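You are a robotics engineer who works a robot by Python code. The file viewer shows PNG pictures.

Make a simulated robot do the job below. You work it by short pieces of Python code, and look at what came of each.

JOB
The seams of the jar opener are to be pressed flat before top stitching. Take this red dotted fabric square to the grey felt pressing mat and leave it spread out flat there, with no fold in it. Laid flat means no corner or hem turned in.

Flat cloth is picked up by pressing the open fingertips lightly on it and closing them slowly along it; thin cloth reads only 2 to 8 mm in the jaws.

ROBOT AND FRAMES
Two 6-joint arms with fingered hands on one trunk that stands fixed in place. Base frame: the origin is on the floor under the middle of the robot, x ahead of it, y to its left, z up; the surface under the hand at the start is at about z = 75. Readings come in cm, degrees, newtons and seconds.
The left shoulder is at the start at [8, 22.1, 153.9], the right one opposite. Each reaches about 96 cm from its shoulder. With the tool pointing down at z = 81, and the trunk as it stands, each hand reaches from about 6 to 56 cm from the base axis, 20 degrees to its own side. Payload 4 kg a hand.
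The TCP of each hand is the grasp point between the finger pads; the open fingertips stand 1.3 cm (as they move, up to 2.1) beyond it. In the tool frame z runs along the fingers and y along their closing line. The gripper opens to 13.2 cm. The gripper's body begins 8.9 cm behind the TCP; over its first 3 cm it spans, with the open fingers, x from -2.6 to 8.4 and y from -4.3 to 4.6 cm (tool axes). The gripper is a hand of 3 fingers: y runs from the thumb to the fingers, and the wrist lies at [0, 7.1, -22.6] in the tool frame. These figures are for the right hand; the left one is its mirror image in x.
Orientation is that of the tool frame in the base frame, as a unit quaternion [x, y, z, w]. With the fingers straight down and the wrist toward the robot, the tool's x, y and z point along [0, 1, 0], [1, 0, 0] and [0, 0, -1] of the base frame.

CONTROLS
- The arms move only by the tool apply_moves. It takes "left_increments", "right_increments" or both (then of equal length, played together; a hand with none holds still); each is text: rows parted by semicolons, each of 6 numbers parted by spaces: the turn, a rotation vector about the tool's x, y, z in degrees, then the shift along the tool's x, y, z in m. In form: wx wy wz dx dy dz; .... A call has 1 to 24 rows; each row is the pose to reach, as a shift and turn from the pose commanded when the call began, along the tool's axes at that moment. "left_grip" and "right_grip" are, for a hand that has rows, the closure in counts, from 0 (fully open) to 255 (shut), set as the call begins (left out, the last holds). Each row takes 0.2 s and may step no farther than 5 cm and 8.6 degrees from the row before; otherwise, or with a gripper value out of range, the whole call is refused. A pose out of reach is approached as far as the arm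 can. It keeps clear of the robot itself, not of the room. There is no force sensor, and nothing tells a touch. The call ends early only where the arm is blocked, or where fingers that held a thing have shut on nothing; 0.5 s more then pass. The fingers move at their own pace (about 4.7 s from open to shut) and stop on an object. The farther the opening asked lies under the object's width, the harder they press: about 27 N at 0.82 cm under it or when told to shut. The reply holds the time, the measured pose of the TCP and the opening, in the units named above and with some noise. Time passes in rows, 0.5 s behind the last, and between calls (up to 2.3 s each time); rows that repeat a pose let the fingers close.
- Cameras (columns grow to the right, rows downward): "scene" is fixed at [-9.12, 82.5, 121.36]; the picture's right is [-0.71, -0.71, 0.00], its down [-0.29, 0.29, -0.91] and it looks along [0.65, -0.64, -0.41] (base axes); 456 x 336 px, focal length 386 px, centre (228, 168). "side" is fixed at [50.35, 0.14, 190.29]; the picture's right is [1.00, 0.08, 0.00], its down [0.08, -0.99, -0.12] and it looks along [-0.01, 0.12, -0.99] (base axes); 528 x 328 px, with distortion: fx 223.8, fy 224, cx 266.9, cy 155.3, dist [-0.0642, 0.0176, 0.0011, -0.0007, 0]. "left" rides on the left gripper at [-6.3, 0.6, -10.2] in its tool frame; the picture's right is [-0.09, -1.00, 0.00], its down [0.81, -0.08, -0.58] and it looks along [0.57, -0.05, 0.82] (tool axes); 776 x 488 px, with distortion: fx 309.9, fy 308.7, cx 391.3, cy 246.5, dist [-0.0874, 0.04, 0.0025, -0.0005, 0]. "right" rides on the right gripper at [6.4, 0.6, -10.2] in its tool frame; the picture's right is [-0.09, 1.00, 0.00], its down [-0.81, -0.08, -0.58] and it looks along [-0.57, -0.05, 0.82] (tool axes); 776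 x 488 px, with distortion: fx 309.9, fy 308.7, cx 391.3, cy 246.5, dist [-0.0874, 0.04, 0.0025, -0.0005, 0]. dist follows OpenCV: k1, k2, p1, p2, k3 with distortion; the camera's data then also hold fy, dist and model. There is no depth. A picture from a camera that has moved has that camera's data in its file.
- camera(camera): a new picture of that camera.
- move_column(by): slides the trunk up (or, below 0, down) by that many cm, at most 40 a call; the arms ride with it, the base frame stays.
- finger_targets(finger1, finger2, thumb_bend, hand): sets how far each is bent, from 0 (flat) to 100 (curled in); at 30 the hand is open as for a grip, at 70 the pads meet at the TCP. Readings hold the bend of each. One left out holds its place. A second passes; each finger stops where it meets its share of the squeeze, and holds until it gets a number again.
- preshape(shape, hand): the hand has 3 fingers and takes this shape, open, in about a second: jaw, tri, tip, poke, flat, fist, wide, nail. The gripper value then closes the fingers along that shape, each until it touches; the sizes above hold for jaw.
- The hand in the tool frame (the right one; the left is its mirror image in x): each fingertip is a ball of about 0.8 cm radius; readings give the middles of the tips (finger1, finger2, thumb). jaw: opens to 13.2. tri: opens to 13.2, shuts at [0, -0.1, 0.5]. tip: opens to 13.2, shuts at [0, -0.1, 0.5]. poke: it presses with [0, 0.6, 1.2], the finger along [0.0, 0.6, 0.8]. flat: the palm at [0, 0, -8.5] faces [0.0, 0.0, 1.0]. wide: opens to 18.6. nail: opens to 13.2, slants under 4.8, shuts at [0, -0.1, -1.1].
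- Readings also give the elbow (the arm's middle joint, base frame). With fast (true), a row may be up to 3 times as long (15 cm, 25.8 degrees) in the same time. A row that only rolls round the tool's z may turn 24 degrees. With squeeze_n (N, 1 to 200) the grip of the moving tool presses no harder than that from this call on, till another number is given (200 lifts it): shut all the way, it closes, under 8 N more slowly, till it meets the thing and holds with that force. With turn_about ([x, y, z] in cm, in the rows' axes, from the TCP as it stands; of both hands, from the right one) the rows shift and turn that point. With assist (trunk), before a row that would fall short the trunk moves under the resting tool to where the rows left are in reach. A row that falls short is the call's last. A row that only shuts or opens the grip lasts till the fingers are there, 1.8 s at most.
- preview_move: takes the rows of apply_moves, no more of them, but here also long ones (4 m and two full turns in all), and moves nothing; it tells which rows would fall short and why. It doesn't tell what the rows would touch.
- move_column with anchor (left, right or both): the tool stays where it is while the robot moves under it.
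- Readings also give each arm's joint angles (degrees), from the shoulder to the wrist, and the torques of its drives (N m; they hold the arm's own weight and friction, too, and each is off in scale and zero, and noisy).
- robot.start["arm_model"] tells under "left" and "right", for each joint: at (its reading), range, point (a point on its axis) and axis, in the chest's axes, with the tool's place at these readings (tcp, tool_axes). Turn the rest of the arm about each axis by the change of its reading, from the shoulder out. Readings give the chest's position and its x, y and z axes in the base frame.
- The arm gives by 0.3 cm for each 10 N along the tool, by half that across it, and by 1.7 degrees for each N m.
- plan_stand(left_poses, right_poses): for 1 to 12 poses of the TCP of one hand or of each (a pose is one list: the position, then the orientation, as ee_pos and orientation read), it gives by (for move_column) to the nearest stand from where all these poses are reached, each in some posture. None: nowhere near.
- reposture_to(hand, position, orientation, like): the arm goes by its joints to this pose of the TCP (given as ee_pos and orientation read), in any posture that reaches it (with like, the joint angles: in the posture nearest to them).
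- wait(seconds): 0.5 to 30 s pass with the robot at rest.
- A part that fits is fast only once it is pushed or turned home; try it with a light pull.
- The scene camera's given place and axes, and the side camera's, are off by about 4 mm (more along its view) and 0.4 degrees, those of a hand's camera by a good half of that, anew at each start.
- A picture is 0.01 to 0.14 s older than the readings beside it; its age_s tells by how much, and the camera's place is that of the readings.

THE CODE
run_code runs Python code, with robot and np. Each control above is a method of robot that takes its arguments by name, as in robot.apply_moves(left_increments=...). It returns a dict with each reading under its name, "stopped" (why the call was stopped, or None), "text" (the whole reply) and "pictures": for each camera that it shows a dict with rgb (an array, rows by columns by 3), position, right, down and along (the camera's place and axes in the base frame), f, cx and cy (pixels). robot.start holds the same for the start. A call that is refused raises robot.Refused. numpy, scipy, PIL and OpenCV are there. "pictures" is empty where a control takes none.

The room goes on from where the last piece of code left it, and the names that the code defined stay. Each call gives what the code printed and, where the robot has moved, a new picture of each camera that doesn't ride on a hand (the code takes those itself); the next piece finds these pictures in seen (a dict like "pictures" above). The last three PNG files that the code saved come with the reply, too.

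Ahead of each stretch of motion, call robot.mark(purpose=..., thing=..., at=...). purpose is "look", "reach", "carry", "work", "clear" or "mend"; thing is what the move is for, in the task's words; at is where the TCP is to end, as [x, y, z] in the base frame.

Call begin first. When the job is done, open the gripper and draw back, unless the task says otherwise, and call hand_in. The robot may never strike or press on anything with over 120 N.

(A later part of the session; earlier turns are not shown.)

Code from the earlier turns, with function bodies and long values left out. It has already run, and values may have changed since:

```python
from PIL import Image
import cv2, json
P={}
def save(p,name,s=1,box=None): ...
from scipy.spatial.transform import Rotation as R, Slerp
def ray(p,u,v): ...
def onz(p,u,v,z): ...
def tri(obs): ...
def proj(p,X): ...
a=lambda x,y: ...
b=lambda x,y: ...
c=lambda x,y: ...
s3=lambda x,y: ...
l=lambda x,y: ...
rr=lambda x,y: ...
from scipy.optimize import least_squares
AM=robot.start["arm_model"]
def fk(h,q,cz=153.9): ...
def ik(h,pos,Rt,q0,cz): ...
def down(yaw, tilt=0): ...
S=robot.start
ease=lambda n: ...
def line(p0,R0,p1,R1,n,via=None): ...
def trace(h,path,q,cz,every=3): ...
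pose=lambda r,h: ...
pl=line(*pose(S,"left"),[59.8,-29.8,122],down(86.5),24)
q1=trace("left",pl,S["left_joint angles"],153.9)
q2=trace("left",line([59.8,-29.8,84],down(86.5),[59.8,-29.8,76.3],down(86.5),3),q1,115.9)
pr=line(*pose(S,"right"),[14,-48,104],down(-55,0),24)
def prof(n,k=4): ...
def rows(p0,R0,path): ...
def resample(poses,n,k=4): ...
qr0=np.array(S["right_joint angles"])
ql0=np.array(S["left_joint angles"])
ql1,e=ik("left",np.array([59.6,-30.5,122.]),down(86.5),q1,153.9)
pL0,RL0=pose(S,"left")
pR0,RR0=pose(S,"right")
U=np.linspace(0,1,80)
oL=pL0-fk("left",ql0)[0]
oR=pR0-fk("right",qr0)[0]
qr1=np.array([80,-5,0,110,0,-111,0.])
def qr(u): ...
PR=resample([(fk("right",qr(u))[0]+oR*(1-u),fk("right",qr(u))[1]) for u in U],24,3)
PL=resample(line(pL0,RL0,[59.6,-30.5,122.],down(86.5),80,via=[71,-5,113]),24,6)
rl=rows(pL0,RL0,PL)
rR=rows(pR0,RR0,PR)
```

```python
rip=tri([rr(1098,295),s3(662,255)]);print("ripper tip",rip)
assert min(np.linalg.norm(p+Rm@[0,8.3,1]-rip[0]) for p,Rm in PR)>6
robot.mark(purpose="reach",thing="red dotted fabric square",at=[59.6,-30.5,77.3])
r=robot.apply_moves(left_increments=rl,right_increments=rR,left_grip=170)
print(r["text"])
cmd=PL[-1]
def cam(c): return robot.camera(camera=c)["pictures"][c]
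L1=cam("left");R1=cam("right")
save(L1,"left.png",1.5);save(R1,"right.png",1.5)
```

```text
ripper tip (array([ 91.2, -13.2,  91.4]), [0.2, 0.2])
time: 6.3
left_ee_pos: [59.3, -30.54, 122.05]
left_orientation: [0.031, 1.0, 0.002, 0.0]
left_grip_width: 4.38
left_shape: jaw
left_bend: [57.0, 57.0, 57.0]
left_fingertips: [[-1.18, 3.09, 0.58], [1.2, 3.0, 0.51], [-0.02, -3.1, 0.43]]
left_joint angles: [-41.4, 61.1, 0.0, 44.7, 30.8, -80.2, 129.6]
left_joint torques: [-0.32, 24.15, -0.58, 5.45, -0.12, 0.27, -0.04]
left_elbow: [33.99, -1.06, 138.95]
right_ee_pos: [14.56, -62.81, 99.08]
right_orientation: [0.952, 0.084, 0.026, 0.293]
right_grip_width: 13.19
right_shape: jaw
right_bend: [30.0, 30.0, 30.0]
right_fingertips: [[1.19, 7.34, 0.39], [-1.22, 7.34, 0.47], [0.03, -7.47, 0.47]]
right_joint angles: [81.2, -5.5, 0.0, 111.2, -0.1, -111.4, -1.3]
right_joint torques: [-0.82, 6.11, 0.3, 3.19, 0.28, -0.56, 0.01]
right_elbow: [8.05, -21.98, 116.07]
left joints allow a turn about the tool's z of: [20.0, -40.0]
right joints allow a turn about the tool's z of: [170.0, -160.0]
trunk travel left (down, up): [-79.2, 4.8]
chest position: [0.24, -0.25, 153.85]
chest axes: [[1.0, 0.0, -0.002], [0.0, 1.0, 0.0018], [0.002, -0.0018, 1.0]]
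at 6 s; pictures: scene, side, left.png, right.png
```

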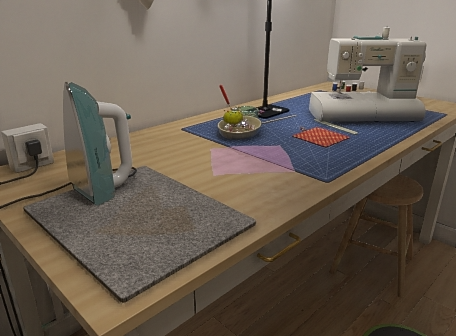

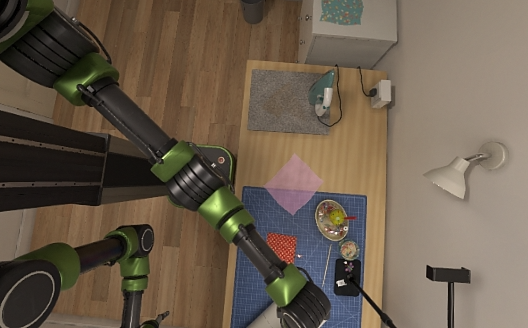

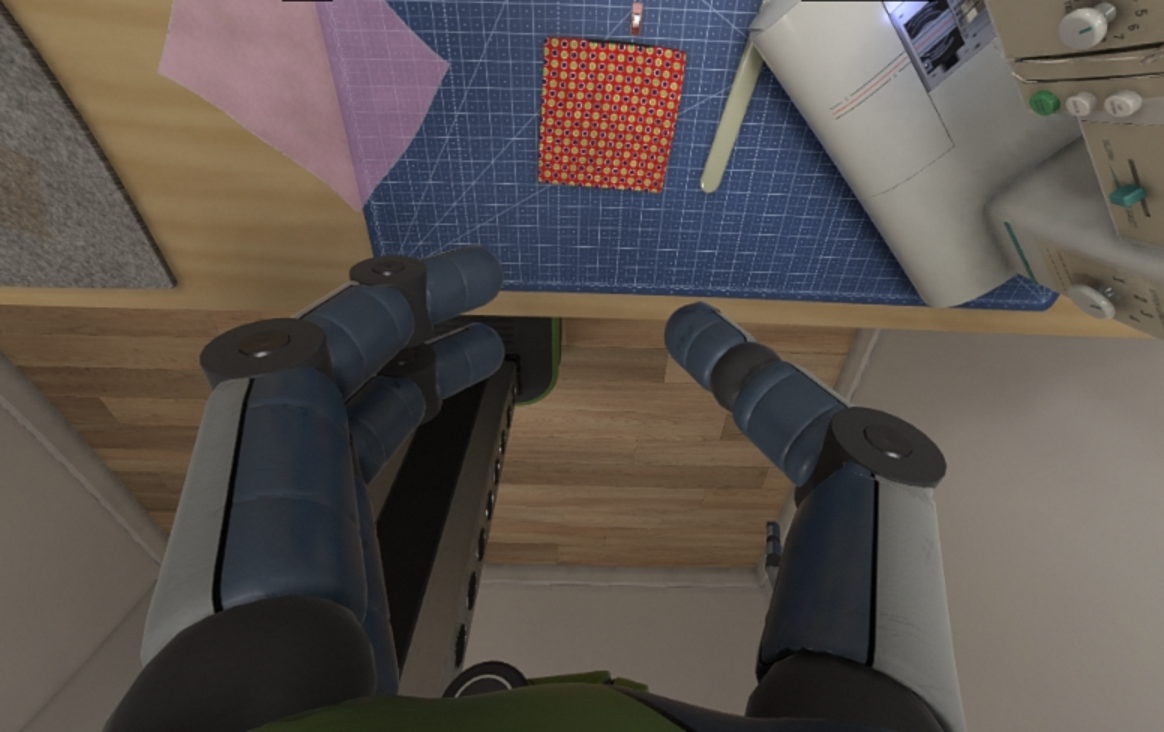

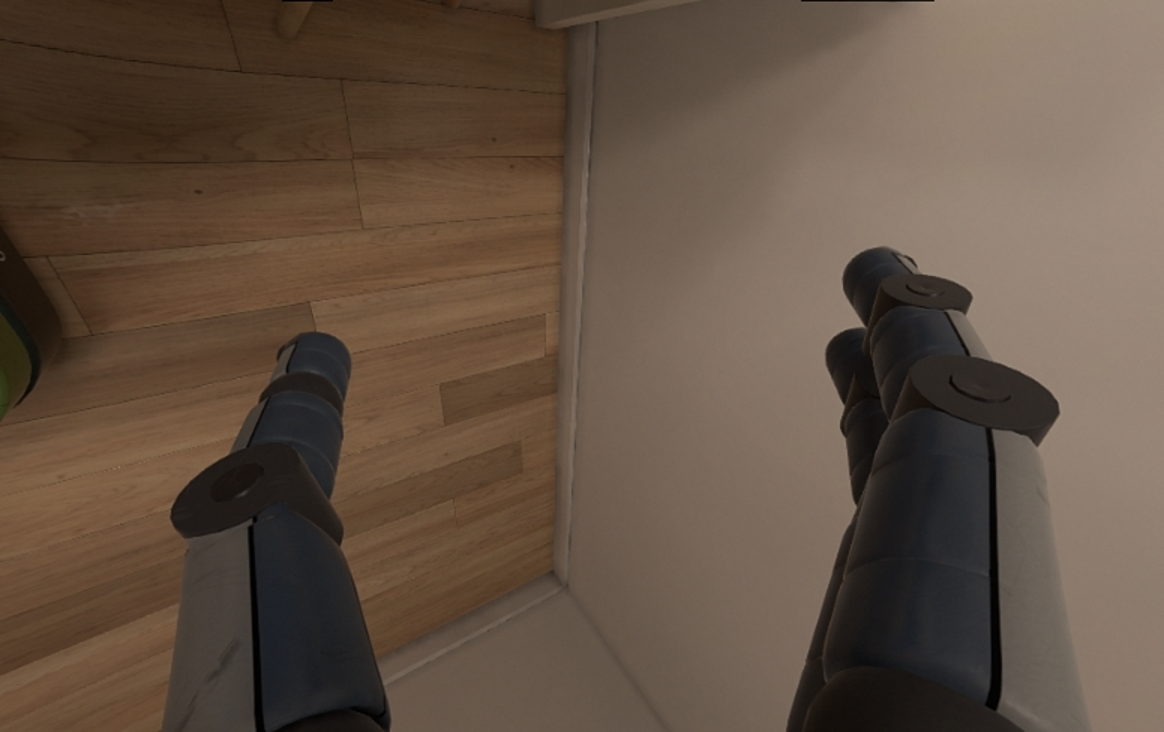

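```python
print("wall foot",onz(R1,565/1.5,300/1.5,0))
r=robot.move_column(by=-38)
print(r["text"])
L2=cam("left");save(L2,"left.png",2)
np.set_printoptions(precision=2)
print({k:v for k,v in L2.items() if k!="rgb"})
```

```text
wall foot [ -29.  -124.7    0. ]
time: 11.3
left_ee_pos: [59.24, -30.47, 84.25]
left_orientation: [0.031, 1.0, 0.002, 0.0]
left_grip_width: 4.38
left_shape: jaw
left_bend: [57.0, 57.0, 57.0]
left_fingertips: [[-1.18, 3.09, 0.58], [1.2, 3.0, 0.51], [-0.02, -3.1, 0.43]]
left_joint angles: [-41.4, 61.2, 0.0, 44.8, 30.8, -80.3, 129.6]
left_joint torques: [-0.29, 24.84, -0.24, 6.41, -0.01, 0.5, -0.02]
left_elbow: [34.02, -0.83, 100.92]
right_ee_pos: [14.49, -62.79, 61.22]
right_orientation: [0.952, 0.084, 0.026, 0.293]
right_grip_width: 13.19
right_shape: jaw
right_bend: [30.0, 30.0, 30.0]
right_fingertips: [[1.19, 7.34, 0.39], [-1.22, 7.34, 0.47], [0.03, -7.47, 0.47]]
right_joint angles: [81.2, -5.4, 0.0, 111.4, -0.1, -111.7, -1.3]
right_joint torques: [-0.73, 6.11, 0.6, 3.04, 0.25, -0.46, -0.02]
right_elbow: [7.69, -22.32, 78.36]
trunk travel left (down, up): [-41.2, 42.8]
chest position: [0.28, -0.2, 115.75]
chest axes: [[1.0, 0.0, -0.002], [0.0, 1.0, 0.0019], [0.002, -0.0019, 1.0]]
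{'position': array([ 65.67, -30.35,  94.4 ]), 'right': array([ 0.03, -1.  , -0.01]), 'down': array([-0.82, -0.03,  0.57]), 'along': array([-0.57, -0.01, -0.82]), 'f': 309.9, 'cx': 391.3, 'cy': 246.5, 'fy': 308.7, 'dist': array([-0.09,  0.04,  0.  , -0.  ,  0.  ]), 'model': 'radial', 'age_s': 0.028}
at 11 s; pictures: scene, side, left.png
```

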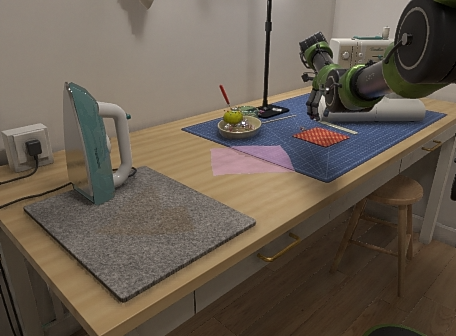

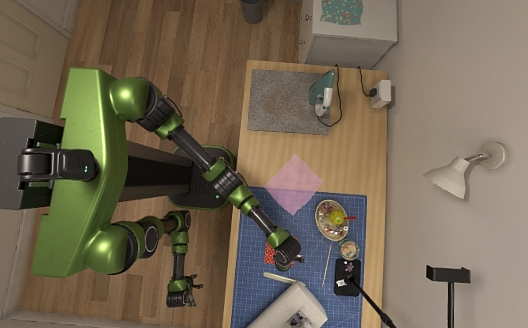

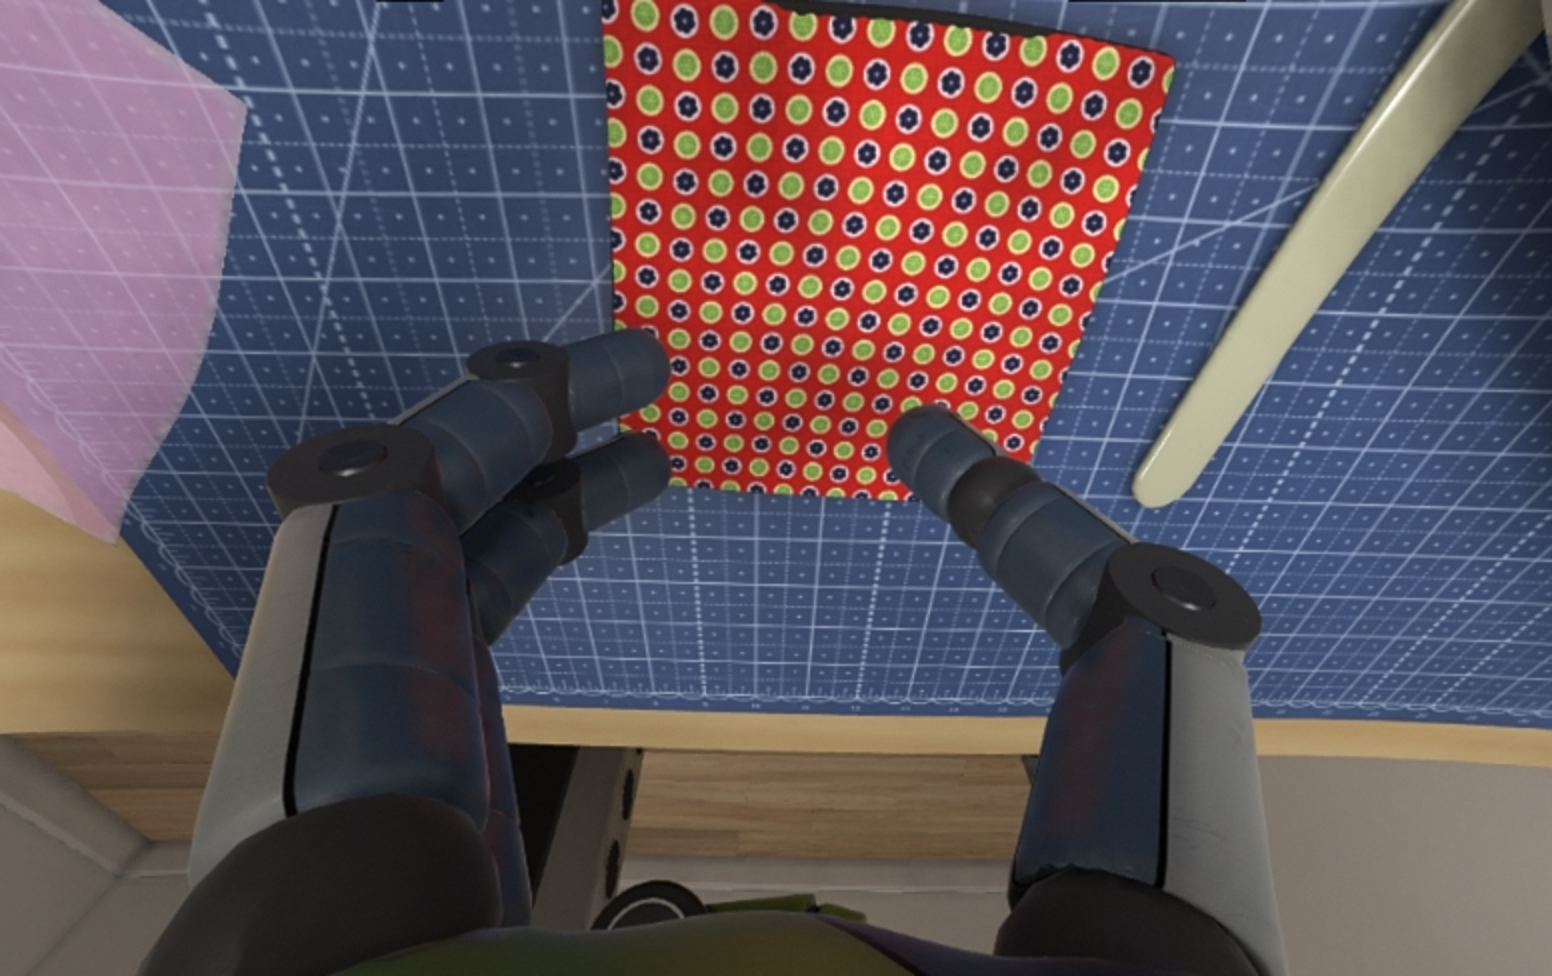

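```python
def ortho(p,z,x0,x1,y0,y1,res=0.05):
    xs=np.arange(x0,x1,res);ys=np.arange(y1,y0,-res)
    X,Y=np.meshgrid(xs,ys);Q=np.stack([X.ravel(),Y.ravel(),np.full(X.size,z)],1)-np.array(p["position"])
    C=np.stack([Q@np.array(p[k]) for k in("right","down","along")],1);x=C[:,0]/C[:,2];y=C[:,1]/C[:,2]
    k1,k2,p1,p2,k3=np.array(p.get("dist",np.zeros(5)),float);r2=x*x+y*y;g=1+k1*r2+k2*r2*r2
    u=p["f"]*(x*g+2*p1*x*y+p2*(r2+2*x*x))+p["cx"];v=p.get("fy",p["f"])*(y*g+p1*(r2+2*y*y)+2*p2*x*y)+p["cy"]
    u[C[:,2]<0]=-9
    return cv2.remap(np.asarray(p["rgb"]).astype(np.uint8),u.reshape(X.shape).astype(np.float32),v.reshape(X.shape).astype(np.float32),cv2.INTER_CUBIC)
def scale(pa,pb,z,box,init=(0,0),sig=2):
    A=cv2.GaussianBlur(ortho(pa,z,*box)[:,:,1].astype(np.float32),(0,0),sig)
    m=1.0
    B=cv2.GaussianBlur(ortho(pb,z,box[0]-m,box[1]+m,box[2]-m,box[3]+m)[:,:,1].astype(np.float32),(0,0),1)
    res=cv2.matchTemplate(B,A,cv2.TM_CCOEFF_NORMED)[8:-8,8:-8];iy,ix=np.unravel_index(res.argmax(),res.shape)
    W=np.array([[1,0,ix+8],[0,1,iy+8]],np.float32)
    cc,W=cv2.findTransformECC(A,B,W,cv2.MOTION_AFFINE,(3,200,1e-6),None,1)
    return round(cc,3),round(float(W[0,0]),4),round(float(W[1,1]),4),(W[:,2]-20)*.05
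for z in(74.8,75.1,75.4,75.7):
    print(z,"cloth",scale(L2,L1,z,(56.5,65.5,-39,-27)),"mat",scale(L2,L1,z,(58,66,-24.5,-16)),"vs right",scale(L2,P["right"],z,(56.5,65.5,-39,-27)))
o=np.hstack([ortho(p,75.4,48,72,-45,-21,.04) for p in(L2,L1)]);Image.fromarray(o).save("o.png")
for q in[(1174,60),(603,10),(620,425),(1035,455),(690,487),(900,500),(800,12)]: print(q,onz(L2,q[0]/2-.5,q[1]/2-.5,75.4))
```

```text
74.8 cloth (0.948, 0.978, 0.9766, array([ 0.15, -0.02], dtype=float32)) mat (0.815, 0.9888, 0.9871, array([0.04, 0.06], dtype=float32)) vs right (0.887, 0.9992, 0.9971, array([0.72, 0.14], dtype=float32))
75.1 cloth (0.948, 0.9876, 0.9865, array([ 0.06, -0.06], dtype=float32)) mat (0.785, 1.001, 0.9936, array([-0.05, -0.08], dtype=float32)) vs right (0.885, 1.0062, 1.0042, array([ 0.65, -0.12], dtype=float32))
75.4 cloth (0.948, 0.9978, 0.9971, array([-0.03, -0.09], dtype=float32)) mat (0.761, 1.0119, 1.0068, array([-0.14, -0.22], dtype=float32)) vs right (0.905, 1.0139, 1.0164, array([-0.4 ,  0.51], dtype=float32))
75.7 cloth (0.948, 1.0085, 1.0076, array([-0.13, -0.13], dtype=float32)) mat (0.738, 1.0178, 1.0183, array([-0.2 , -0.38], dtype=float32)) vs right (0.885, 1.0215, 1.0198, array([ 0.51, -0.64], dtype=float32))
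(1174, 60) [ 66.5  -40.34  75.4 ]
(603, 10) [ 67.04 -25.71  75.4 ]
(620, 425) [ 55.14 -24.82  75.4 ]
(1035, 455) [ 54.41 -39.69  75.4 ]
(690, 487) [ 52.57 -27.14  75.4 ]
(900, 500) [ 52.23 -35.03  75.4 ]
(800, 12) [ 67.11 -30.62  75.4 ]
at 11 s; pictures: o.png
```

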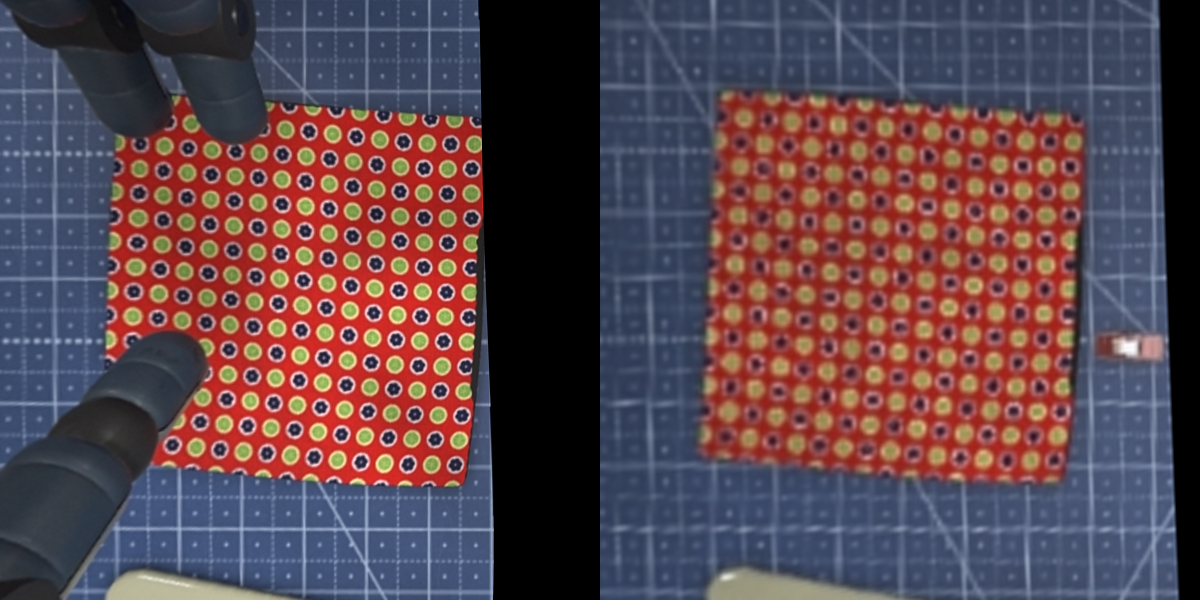

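```python
def show(r,h="left"):
    print("stopped",r["stopped"],"t",r["time"])
    for k in("ee_pos","orientation","grip_width","bend","fingertips","joint angles","joint torques"): print(" ",k,r[h+"_"+k])
    print("  chest",r["chest position"])
p0,R0=pose(r,"left")
tgt=(np.array([59.8,-30.05,76.65]),down(86,-0.9))
robot.mark(purpose="reach",thing="red dotted fabric square",at=tgt[0].tolist())
path=line(p0,R0,*tgt,10)
r=robot.apply_moves(left_increments=rows(p0,R0,path));cmd=tgt
show(r)
L3=cam("left");save(L3,"left.png",2)
save(cam("scene"),"c.png",9,(270,95,380,165))
```

```text
max step 1.13 0.12
stopped None t 13.6
  ee_pos [59.9, -30.18, 76.76]
  orientation [0.035, 0.999, 0.006, 0.003]
  grip_width 4.44
  bend [57.0, 57.0, 57.0]
  fingertips [[-1.18, 3.09, 0.58], [1.2, 3.0, 0.51], [0.0, -3.0, 0.33]]
  joint angles [-41.0, 61.0, 0.0, 32.9, 32.5, -70.6, 122.2]
  joint torques [0.96, 19.9, -0.06, 3.65, -0.42, 0.39, -0.18]
  chest [0.1, -0.13, 115.83]
at 14 s; pictures: scene, side, left.png, c.png
```

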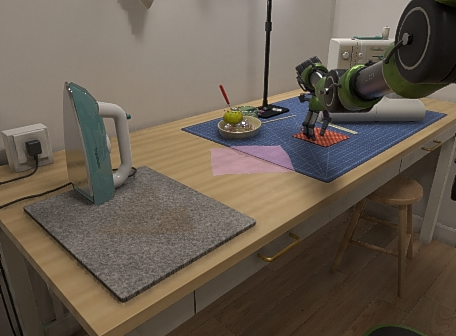

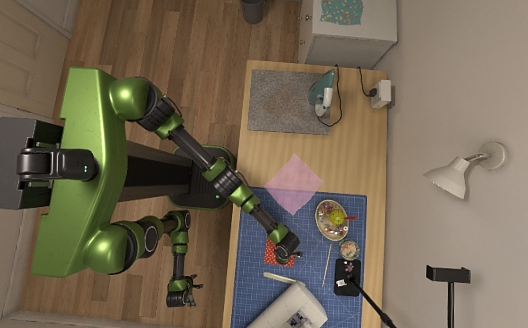

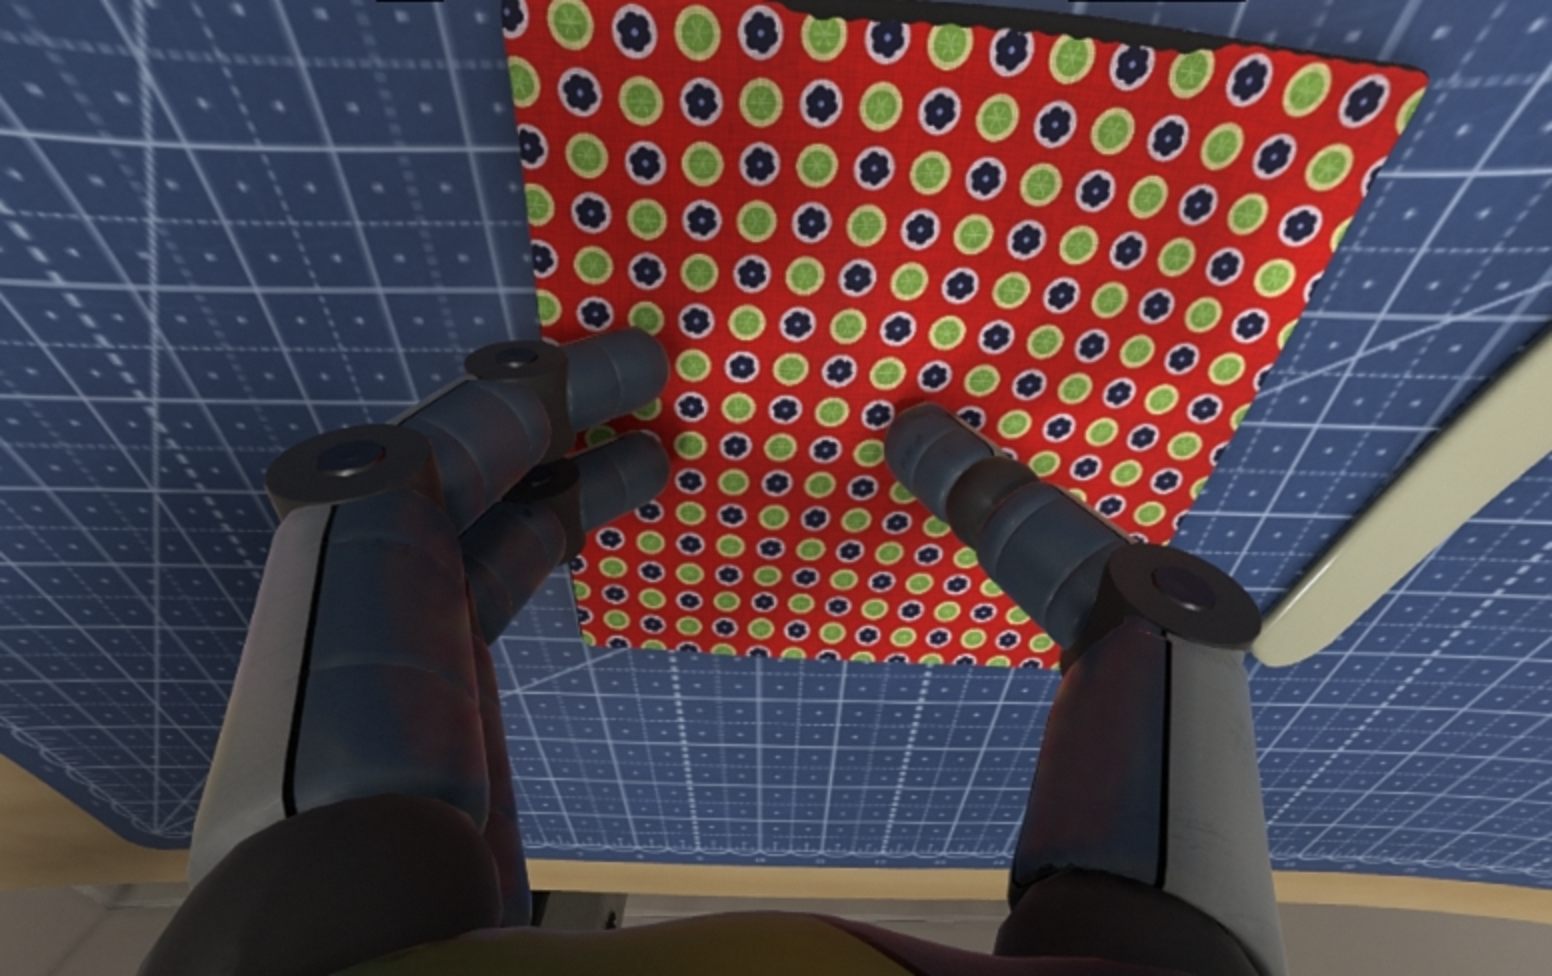

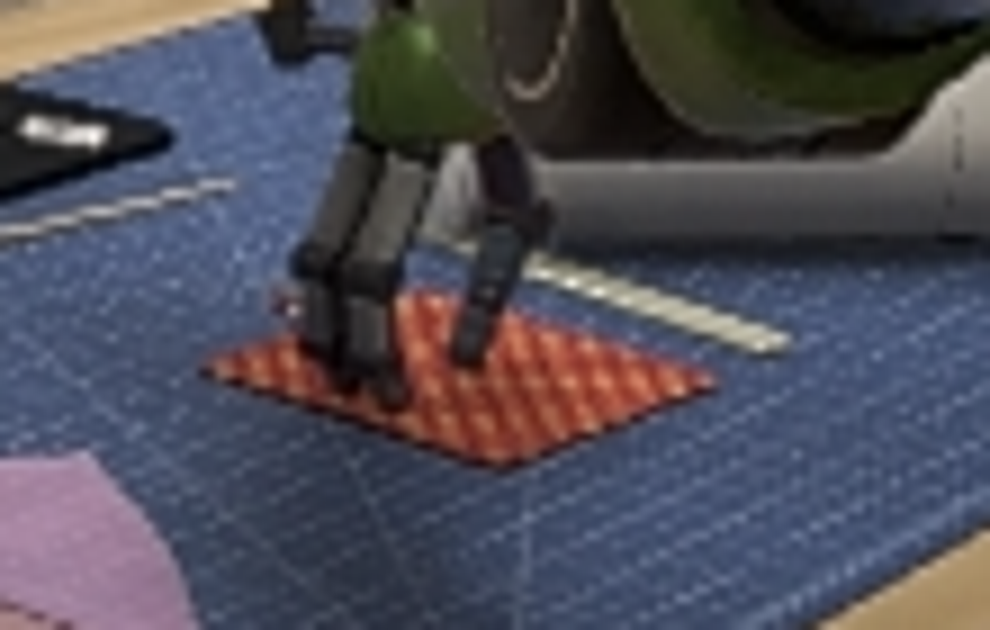

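```python
hold=lambda n:"; ".join(["0 0 0 0 0 0"]*n)
r=robot.apply_moves(left_increments=hold(1),left_grip=212,squeeze_n=7)
show(r)
L4=cam("left");save(L4,"left.png",2)
save(cam("scene"),"c.png",9,(270,95,380,165))
```

```text
stopped None t 14.6
  ee_pos [59.91, -30.14, 76.66]
  orientation [0.035, 0.999, 0.006, 0.002]
  grip_width 3.17
  bend [63.0, 61.0, 61.0]
  fingertips [[-1.26, 2.1, 0.35], [1.13, 2.23, 0.41], [-0.01, -1.96, 0.18]]
  joint angles [-41.0, 61.1, 0.0, 32.6, 32.3, -70.5, 122.2]
  joint torques [-0.38, 21.42, 0.78, 3.29, -0.36, 0.38, -0.06]
  chest [0.14, -0.13, 115.81]
at 15 s; pictures: scene, side, left.png, c.png
```

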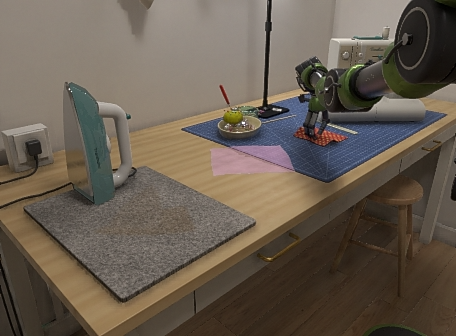

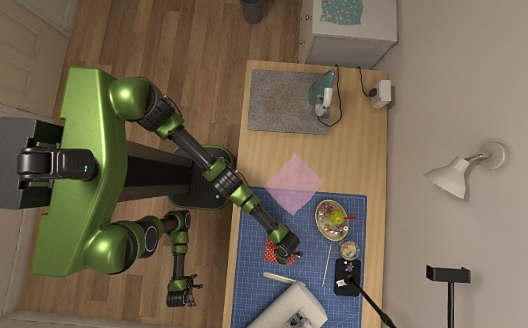

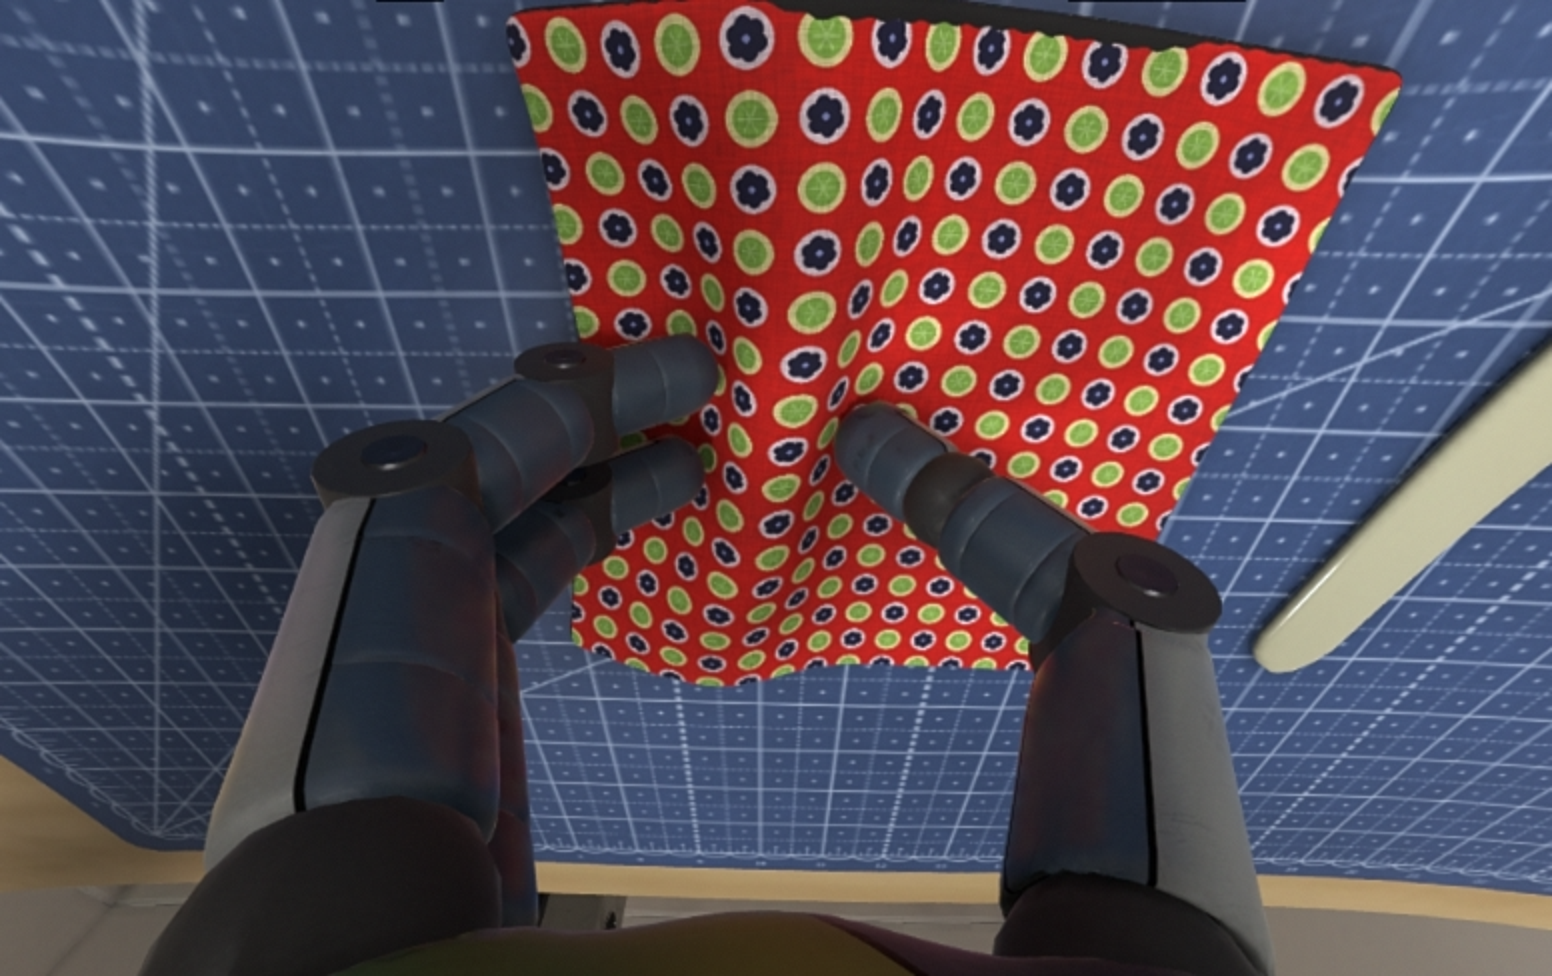

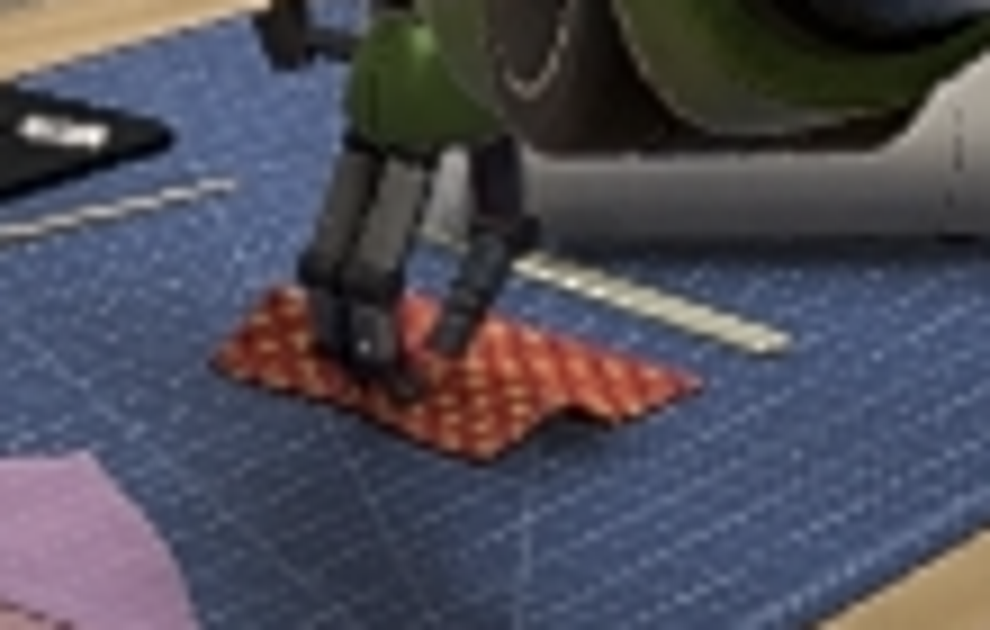

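```python
r=robot.apply_moves(left_increments=hold(6),left_grip=255,squeeze_n=12)
show(r)
L5=cam("left");save(L5,"left.png",2)
save(cam("scene"),"c.png",9,(270,95,380,165))
```

```text
stopped None t 16.7
  ee_pos [59.9, -30.08, 76.76]
  orientation [0.036, 0.999, 0.008, 0.003]
  grip_width 1.15
  bend [70.0, 69.0, 68.0]
  fingertips [[-1.22, 0.99, 0.29], [1.24, 1.04, 0.45], [0.02, -0.72, 0.03]]
  joint angles [-41.0, 61.1, 0.0, 32.6, 32.2, -70.5, 122.2]
  joint torques [-1.28, 22.79, 0.49, 4.34, 0.3, 0.7, -0.02]
  chest [0.14, -0.12, 115.82]
at 17 s; pictures: scene, side, left.png, c.png
```

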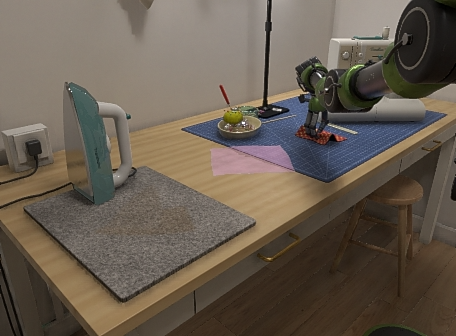

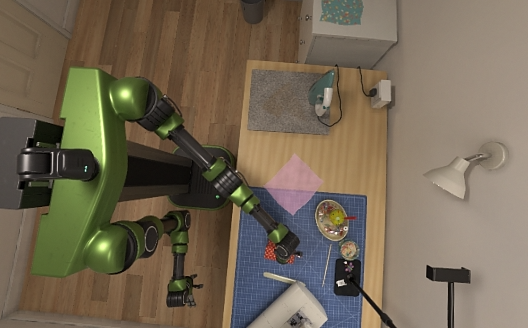

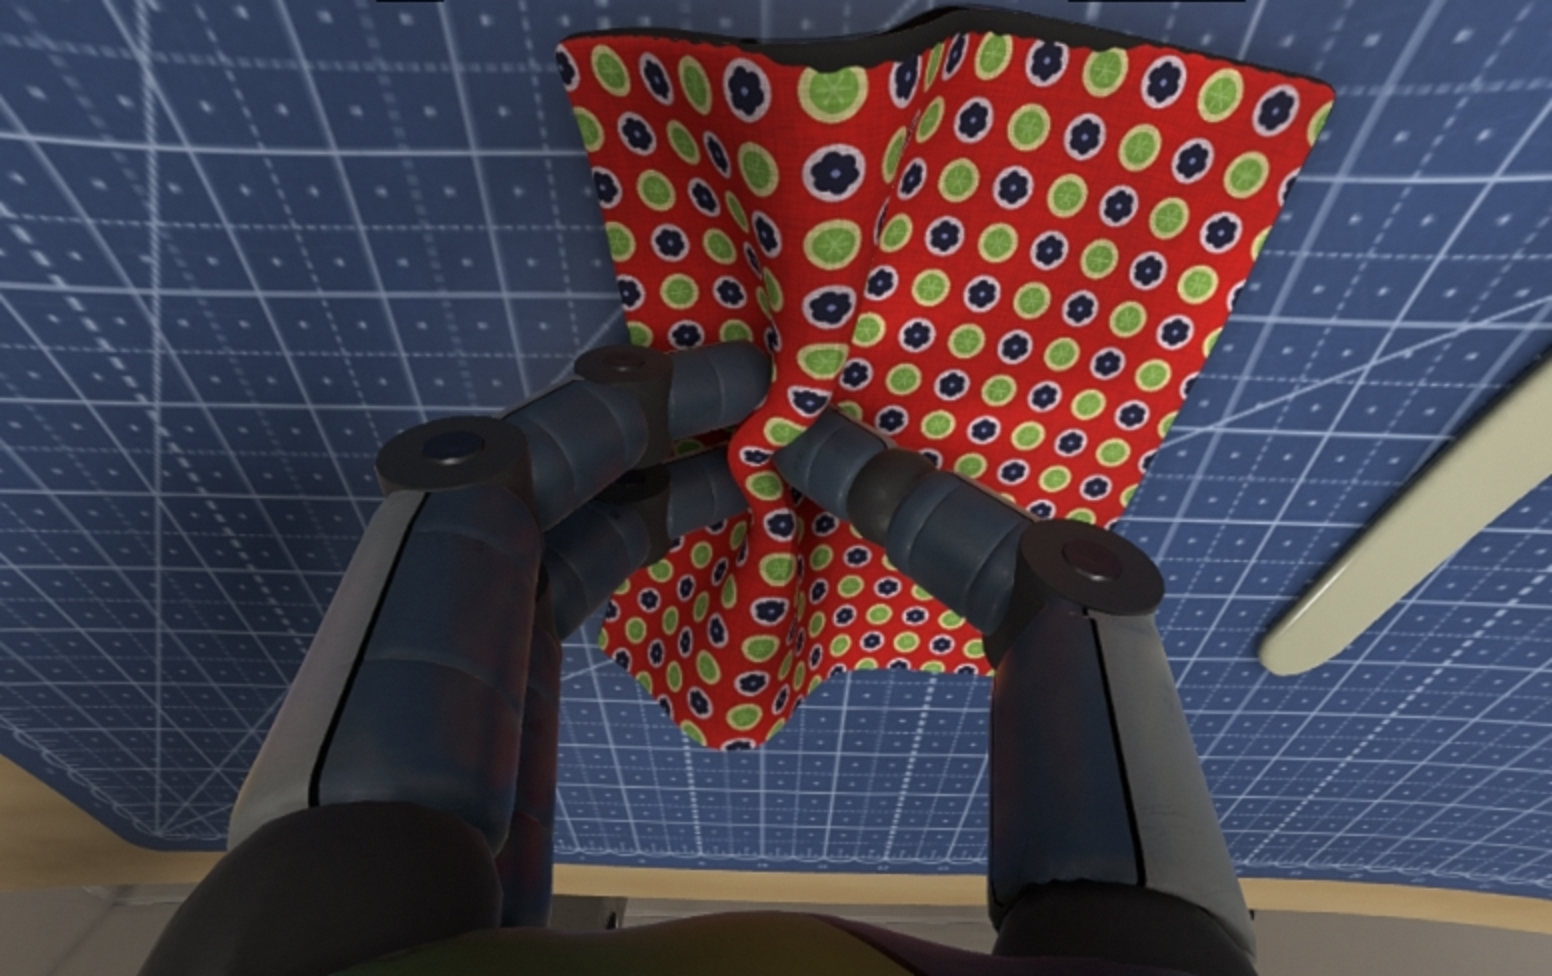

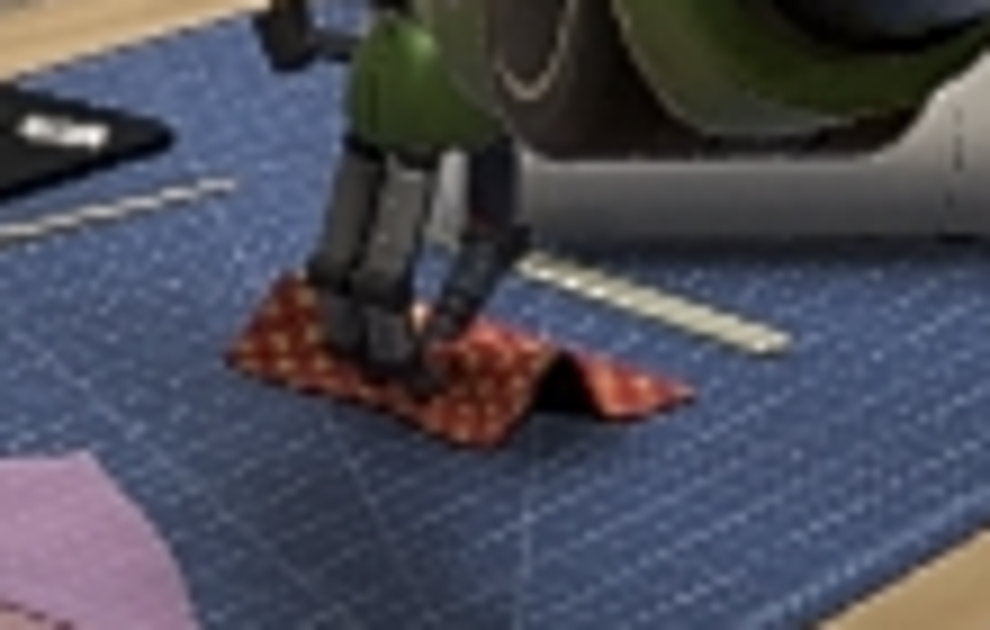

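```python
np.set_printoptions(precision=1)
q=np.array(r["left_joint angles"])
for up in(15,22,30):
    for yw in(90,135,170):
        print("up",up,"yaw",yw)
        d=down(yw)[:,1];end=np.array([52.5,43.3,77.6])+2.6*d;pre=end-6*d+[0,0,9]
        q3=trace("left",line([59.9,-30.1,76.7+up],down(86),pre,down(yw),12),q,115.8+up,4)
        trace("left",line(pre,down(yw),end,down(yw),3),q3,115.8+up)
```

```text
up 15 yaw 90
3 [ 58.  -12.   90.4] [-28.2  34.9   0.   79.6  35.7 -93.9 124.4] 0.0 elbow [ 29.5  10.5 102.2] wrist [ 58.3  -4.9 112.9]
7 [54.4 21.8 87.9] [   8.1   18.8    0.   101.4   46.1 -118.3  104.4] 0.0 elbow [23.4 24.4 96.5] wrist [ 54.5  28.8 110.5]
11 [52.5 39.9 86.6] [  29.1   23.7    0.    91.6   45.1 -127.6   85.5] 0.0 elbow [24.1 31.1 98. ] wrist [ 52.5  47.  109.2]
2 [52.5 45.9 77.6] [  34.6   26.     0.    72.6   37.  -118.4   67.7] 0.0 elbow [24.2 33.4 98.8] wrist [ 52.5  53.  100.2]
up 15 yaw 135
3 [ 58.6 -11.7  90.4] [-28.4  33.6   0.   81.8  30.8 -88.8 133.9] 0.0 elbow [ 28.9  10.8 101.7] wrist [ 57.5  -4.7 112.9]
7 [56.2 22.5 87.9] [   8.1   15.8    0.   105.8   36.6 -100.2  127.9] 0.0 elbow [21.6 24.1 95.8] wrist [ 52.4  28.5 110.5]
11 [54.9 40.9 86.6] [  29.5   19.6    0.    97.8   39.2 -101.6  119.2] 0.0 elbow [22.  30.1 96.8] wrist [ 49.9  45.9 109.2]
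2 [50.7 45.1 77.6] [ 36.5  14.3   0.   90.   39.7 -95.6 105.6] 0.0 elbow [18.3 29.8 95.4] wrist [ 45.7  50.1 100.2]
up 15 yaw 170
3 [ 58.8 -11.2  90.4] [-28.6  32.4   0.   84.   26.4 -85.6 141.7] 0.0 elbow [ 28.3  11.  101.2] wrist [ 56.7  -4.5 112.9]
7 [56.9 23.8 87.9] [  7.2  13.6   0.  109.   23.8 -89.5 148. ] 0.0 elbow [20.3 23.7 95.3] wrist [ 50.9  27.6 110.5]
11 [55.8 42.7 86.6] [ 28.   17.1   0.  101.6  23.4 -85.6 147.2] 0.0 elbow [20.8 29.  96.1] wrist [ 48.9  43.9 109.2]
2 [49.9 43.8 77.6] [ 33.    6.5   0.  100.2  26.8 -76.7 137.8] 0.0 elbow [14.6 26.5 94. ] wrist [ 43.   45.  100.2]
up 22 yaw 90
3 [ 58.  -12.   95.6] [-28.2  34.    0.   78.   35.6 -91.9 122.9] 0.0 elbow [ 29.1  10.8 108.9] wrist [ 58.3  -4.9 118.1]
7 [54.4 21.8 89.7] [   8.1   16.1    0.    96.2   43.4 -112.7   98.2] 0.0 elbow [ 21.8  24.1 102.8] wrist [ 54.5  28.8 112.3]
11 [52.5 39.9 86.6] [  29.1   21.1    0.    83.6   40.3 -119.7   76.9] 0.0 elbow [ 22.7  30.4 104.2] wrist [ 52.5  47.  109.2]
2 [52.5 45.9 77.6] [  34.6   26.9    0.    59.6   33.9 -108.5   60. ] 0.0 elbow [ 24.6  33.7 106.1] wrist [ 52.5  53.  100.2]
up 22 yaw 135
3 [ 58.6 -11.7  95.6] [-28.4  32.7   0.   80.2  30.9 -86.6 132.6] 0.0 elbow [ 28.5  11.  108.3] wrist [ 57.5  -4.7 118.1]
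7 [56.2 22.5 89.7] [  8.1  13.    0.  100.6  36.  -93.7 123.1] 0.0 elbow [ 19.9  23.8 102.1] wrist [ 52.4  28.5 112.3]
11 [54.9 40.9 86.6] [ 29.5  16.7   0.   89.9  38.3 -93.1 112.4] 0.0 elbow [ 20.4  29.2 103. ] wrist [ 49.9  45.9 109.2]
2 [50.7 45.1 77.6] [ 36.5  13.9   0.   78.9  39.6 -86.7  98.3] 0.0 elbow [ 18.1  29.7 102.3] wrist [ 45.7  50.1 100.2]
up 22 yaw 170
3 [ 58.8 -11.2  95.6] [-28.6  31.4   0.   82.4  26.5 -83.3 140.6] 0.0 elbow [ 27.9  11.2 107.8] wrist [ 56.7  -4.5 118.1]
7 [56.9 23.8 89.7] [  7.2  10.6   0.  103.8  24.1 -82.  144.7] 0.0 elbow [ 18.4  23.5 101.7] wrist [ 50.9  27.6 112.3]
11 [55.8 42.7 86.6] [ 28.   13.9   0.   93.8  24.1 -75.6 142.8] 0.0 elbow [ 19.1  28.1 102.3] wrist [ 48.9  43.9 109.2]
2 [49.9 43.8 77.6] [ 33.    5.7   0.   89.5  28.6 -66.5 132.2] 0.0 elbow [ 14.1  26.2 100.9] wrist [ 43.   45.  100.2]
up 30 yaw 90
3 [ 58.  -12.  101.5] [-28.2  33.2   0.   75.9  35.6 -89.5 121.2] 0.0 elbow [ 28.7  11.  116.5] wrist [ 58.3  -4.9 124.1]
7 [54.4 21.8 91.8] [   8.1   14.3    0.    88.6   41.2 -105.7   91.5] 0.0 elbow [ 20.7  24.  110.4] wrist [ 54.5  28.8 114.4]
11 [52.5 39.9 86.6] [  29.1   20.7    0.    70.9   36.6 -109.4   67.9] 0.0 elbow [ 22.5  30.3 112.1] wrist [ 52.5  47.  109.2]
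2 [52.5 45.9 77.6] [ 34.6  34.1   0.   33.2  32.  -92.3  49.4] 0.0 elbow [ 27.8  35.9 116.9] wrist [ 52.5  53.  100.2]
up 30 yaw 135
3 [ 58.6 -11.7 101.5] [-28.4  31.8   0.   78.1  31.  -84.1 131.1] 0.0 elbow [ 28.1  11.2 116. ] wrist [ 57.5  -4.7 124.1]
7 [56.2 22.5 91.8] [  8.1  11.    0.   93.1  36.  -86.  117.6] 0.0 elbow [ 18.7  23.7 109.7] wrist [ 52.4  28.5 114.4]
11 [54.9 40.9 86.6] [ 29.5  15.9   0.   77.8  38.6 -82.9 104.3] 0.0 elbow [ 20.   29.  110.8] wrist [ 49.9  45.9 109.2]
2 [50.7 45.1 77.6] [ 36.5  16.6   0.   61.4  41.1 -75.4  88.7] 0.0 elbow [ 19.4  30.7 111. ] wrist [ 45.7  50.1 100.2]
up 30 yaw 170
3 [ 58.8 -11.2 101.5] [-28.6  30.5   0.   80.4  26.7 -80.7 139.2] 0.0 elbow [ 27.4  11.5 115.4] wrist [ 56.7  -4.5 124.1]
7 [56.9 23.8 91.8] [  7.2   8.5   0.   96.3  24.9 -73.3 140.6] 0.0 elbow [ 17.1  23.3 109.3] wrist [ 50.9  27.5 114.4]
11 [55.8 42.7 86.6] [ 28.   12.9   0.   81.9  26.1 -63.8 136.9] 0.0 elbow [ 18.5  27.8 110.1] wrist [ 48.9  43.9 109.2]
2 [49.9 43.8 77.6] [ 33.    7.5   0.   73.7  32.6 -54.5 124. ] 0.0 elbow [ 15.1  26.9 109.1] wrist [ 43.   45.  100.2]
at 17 s; pictures: none, as the robot has not moved
```

```python
robot.mark(purpose="carry",thing="red dotted fabric square",at=[50.0,43.3,77.6])
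r=robot.move_column(by=18)
show(r)
L6=cam("left");save(L6,"left.png",2)
C6=cam("scene");save(C6,"c.png",9,(270,45,380,145))
S6=cam("side");save(S6,"s.png",9,(240,215,330,295))
```

```text
stopped None t 19.4
  ee_pos [59.83, -30.14, 94.32]
  orientation [0.037, 0.999, 0.007, 0.002]
  grip_width 0.81
  bend [70.0, 70.0, 68.0]
  fingertips [[-1.26, 0.9, 0.37], [1.19, 0.89, 0.5], [-0.04, -0.84, 0.16]]
  joint angles [-41.0, 61.0, 0.0, 32.2, 32.4, -70.2, 121.9]
  joint torques [-0.78, 25.1, -0.33, 5.89, -0.08, 0.39, -0.03]
  chest [0.25, -0.17, 133.97]
at 20 s; pictures: scene, side, left.png, c.png, s.png
```

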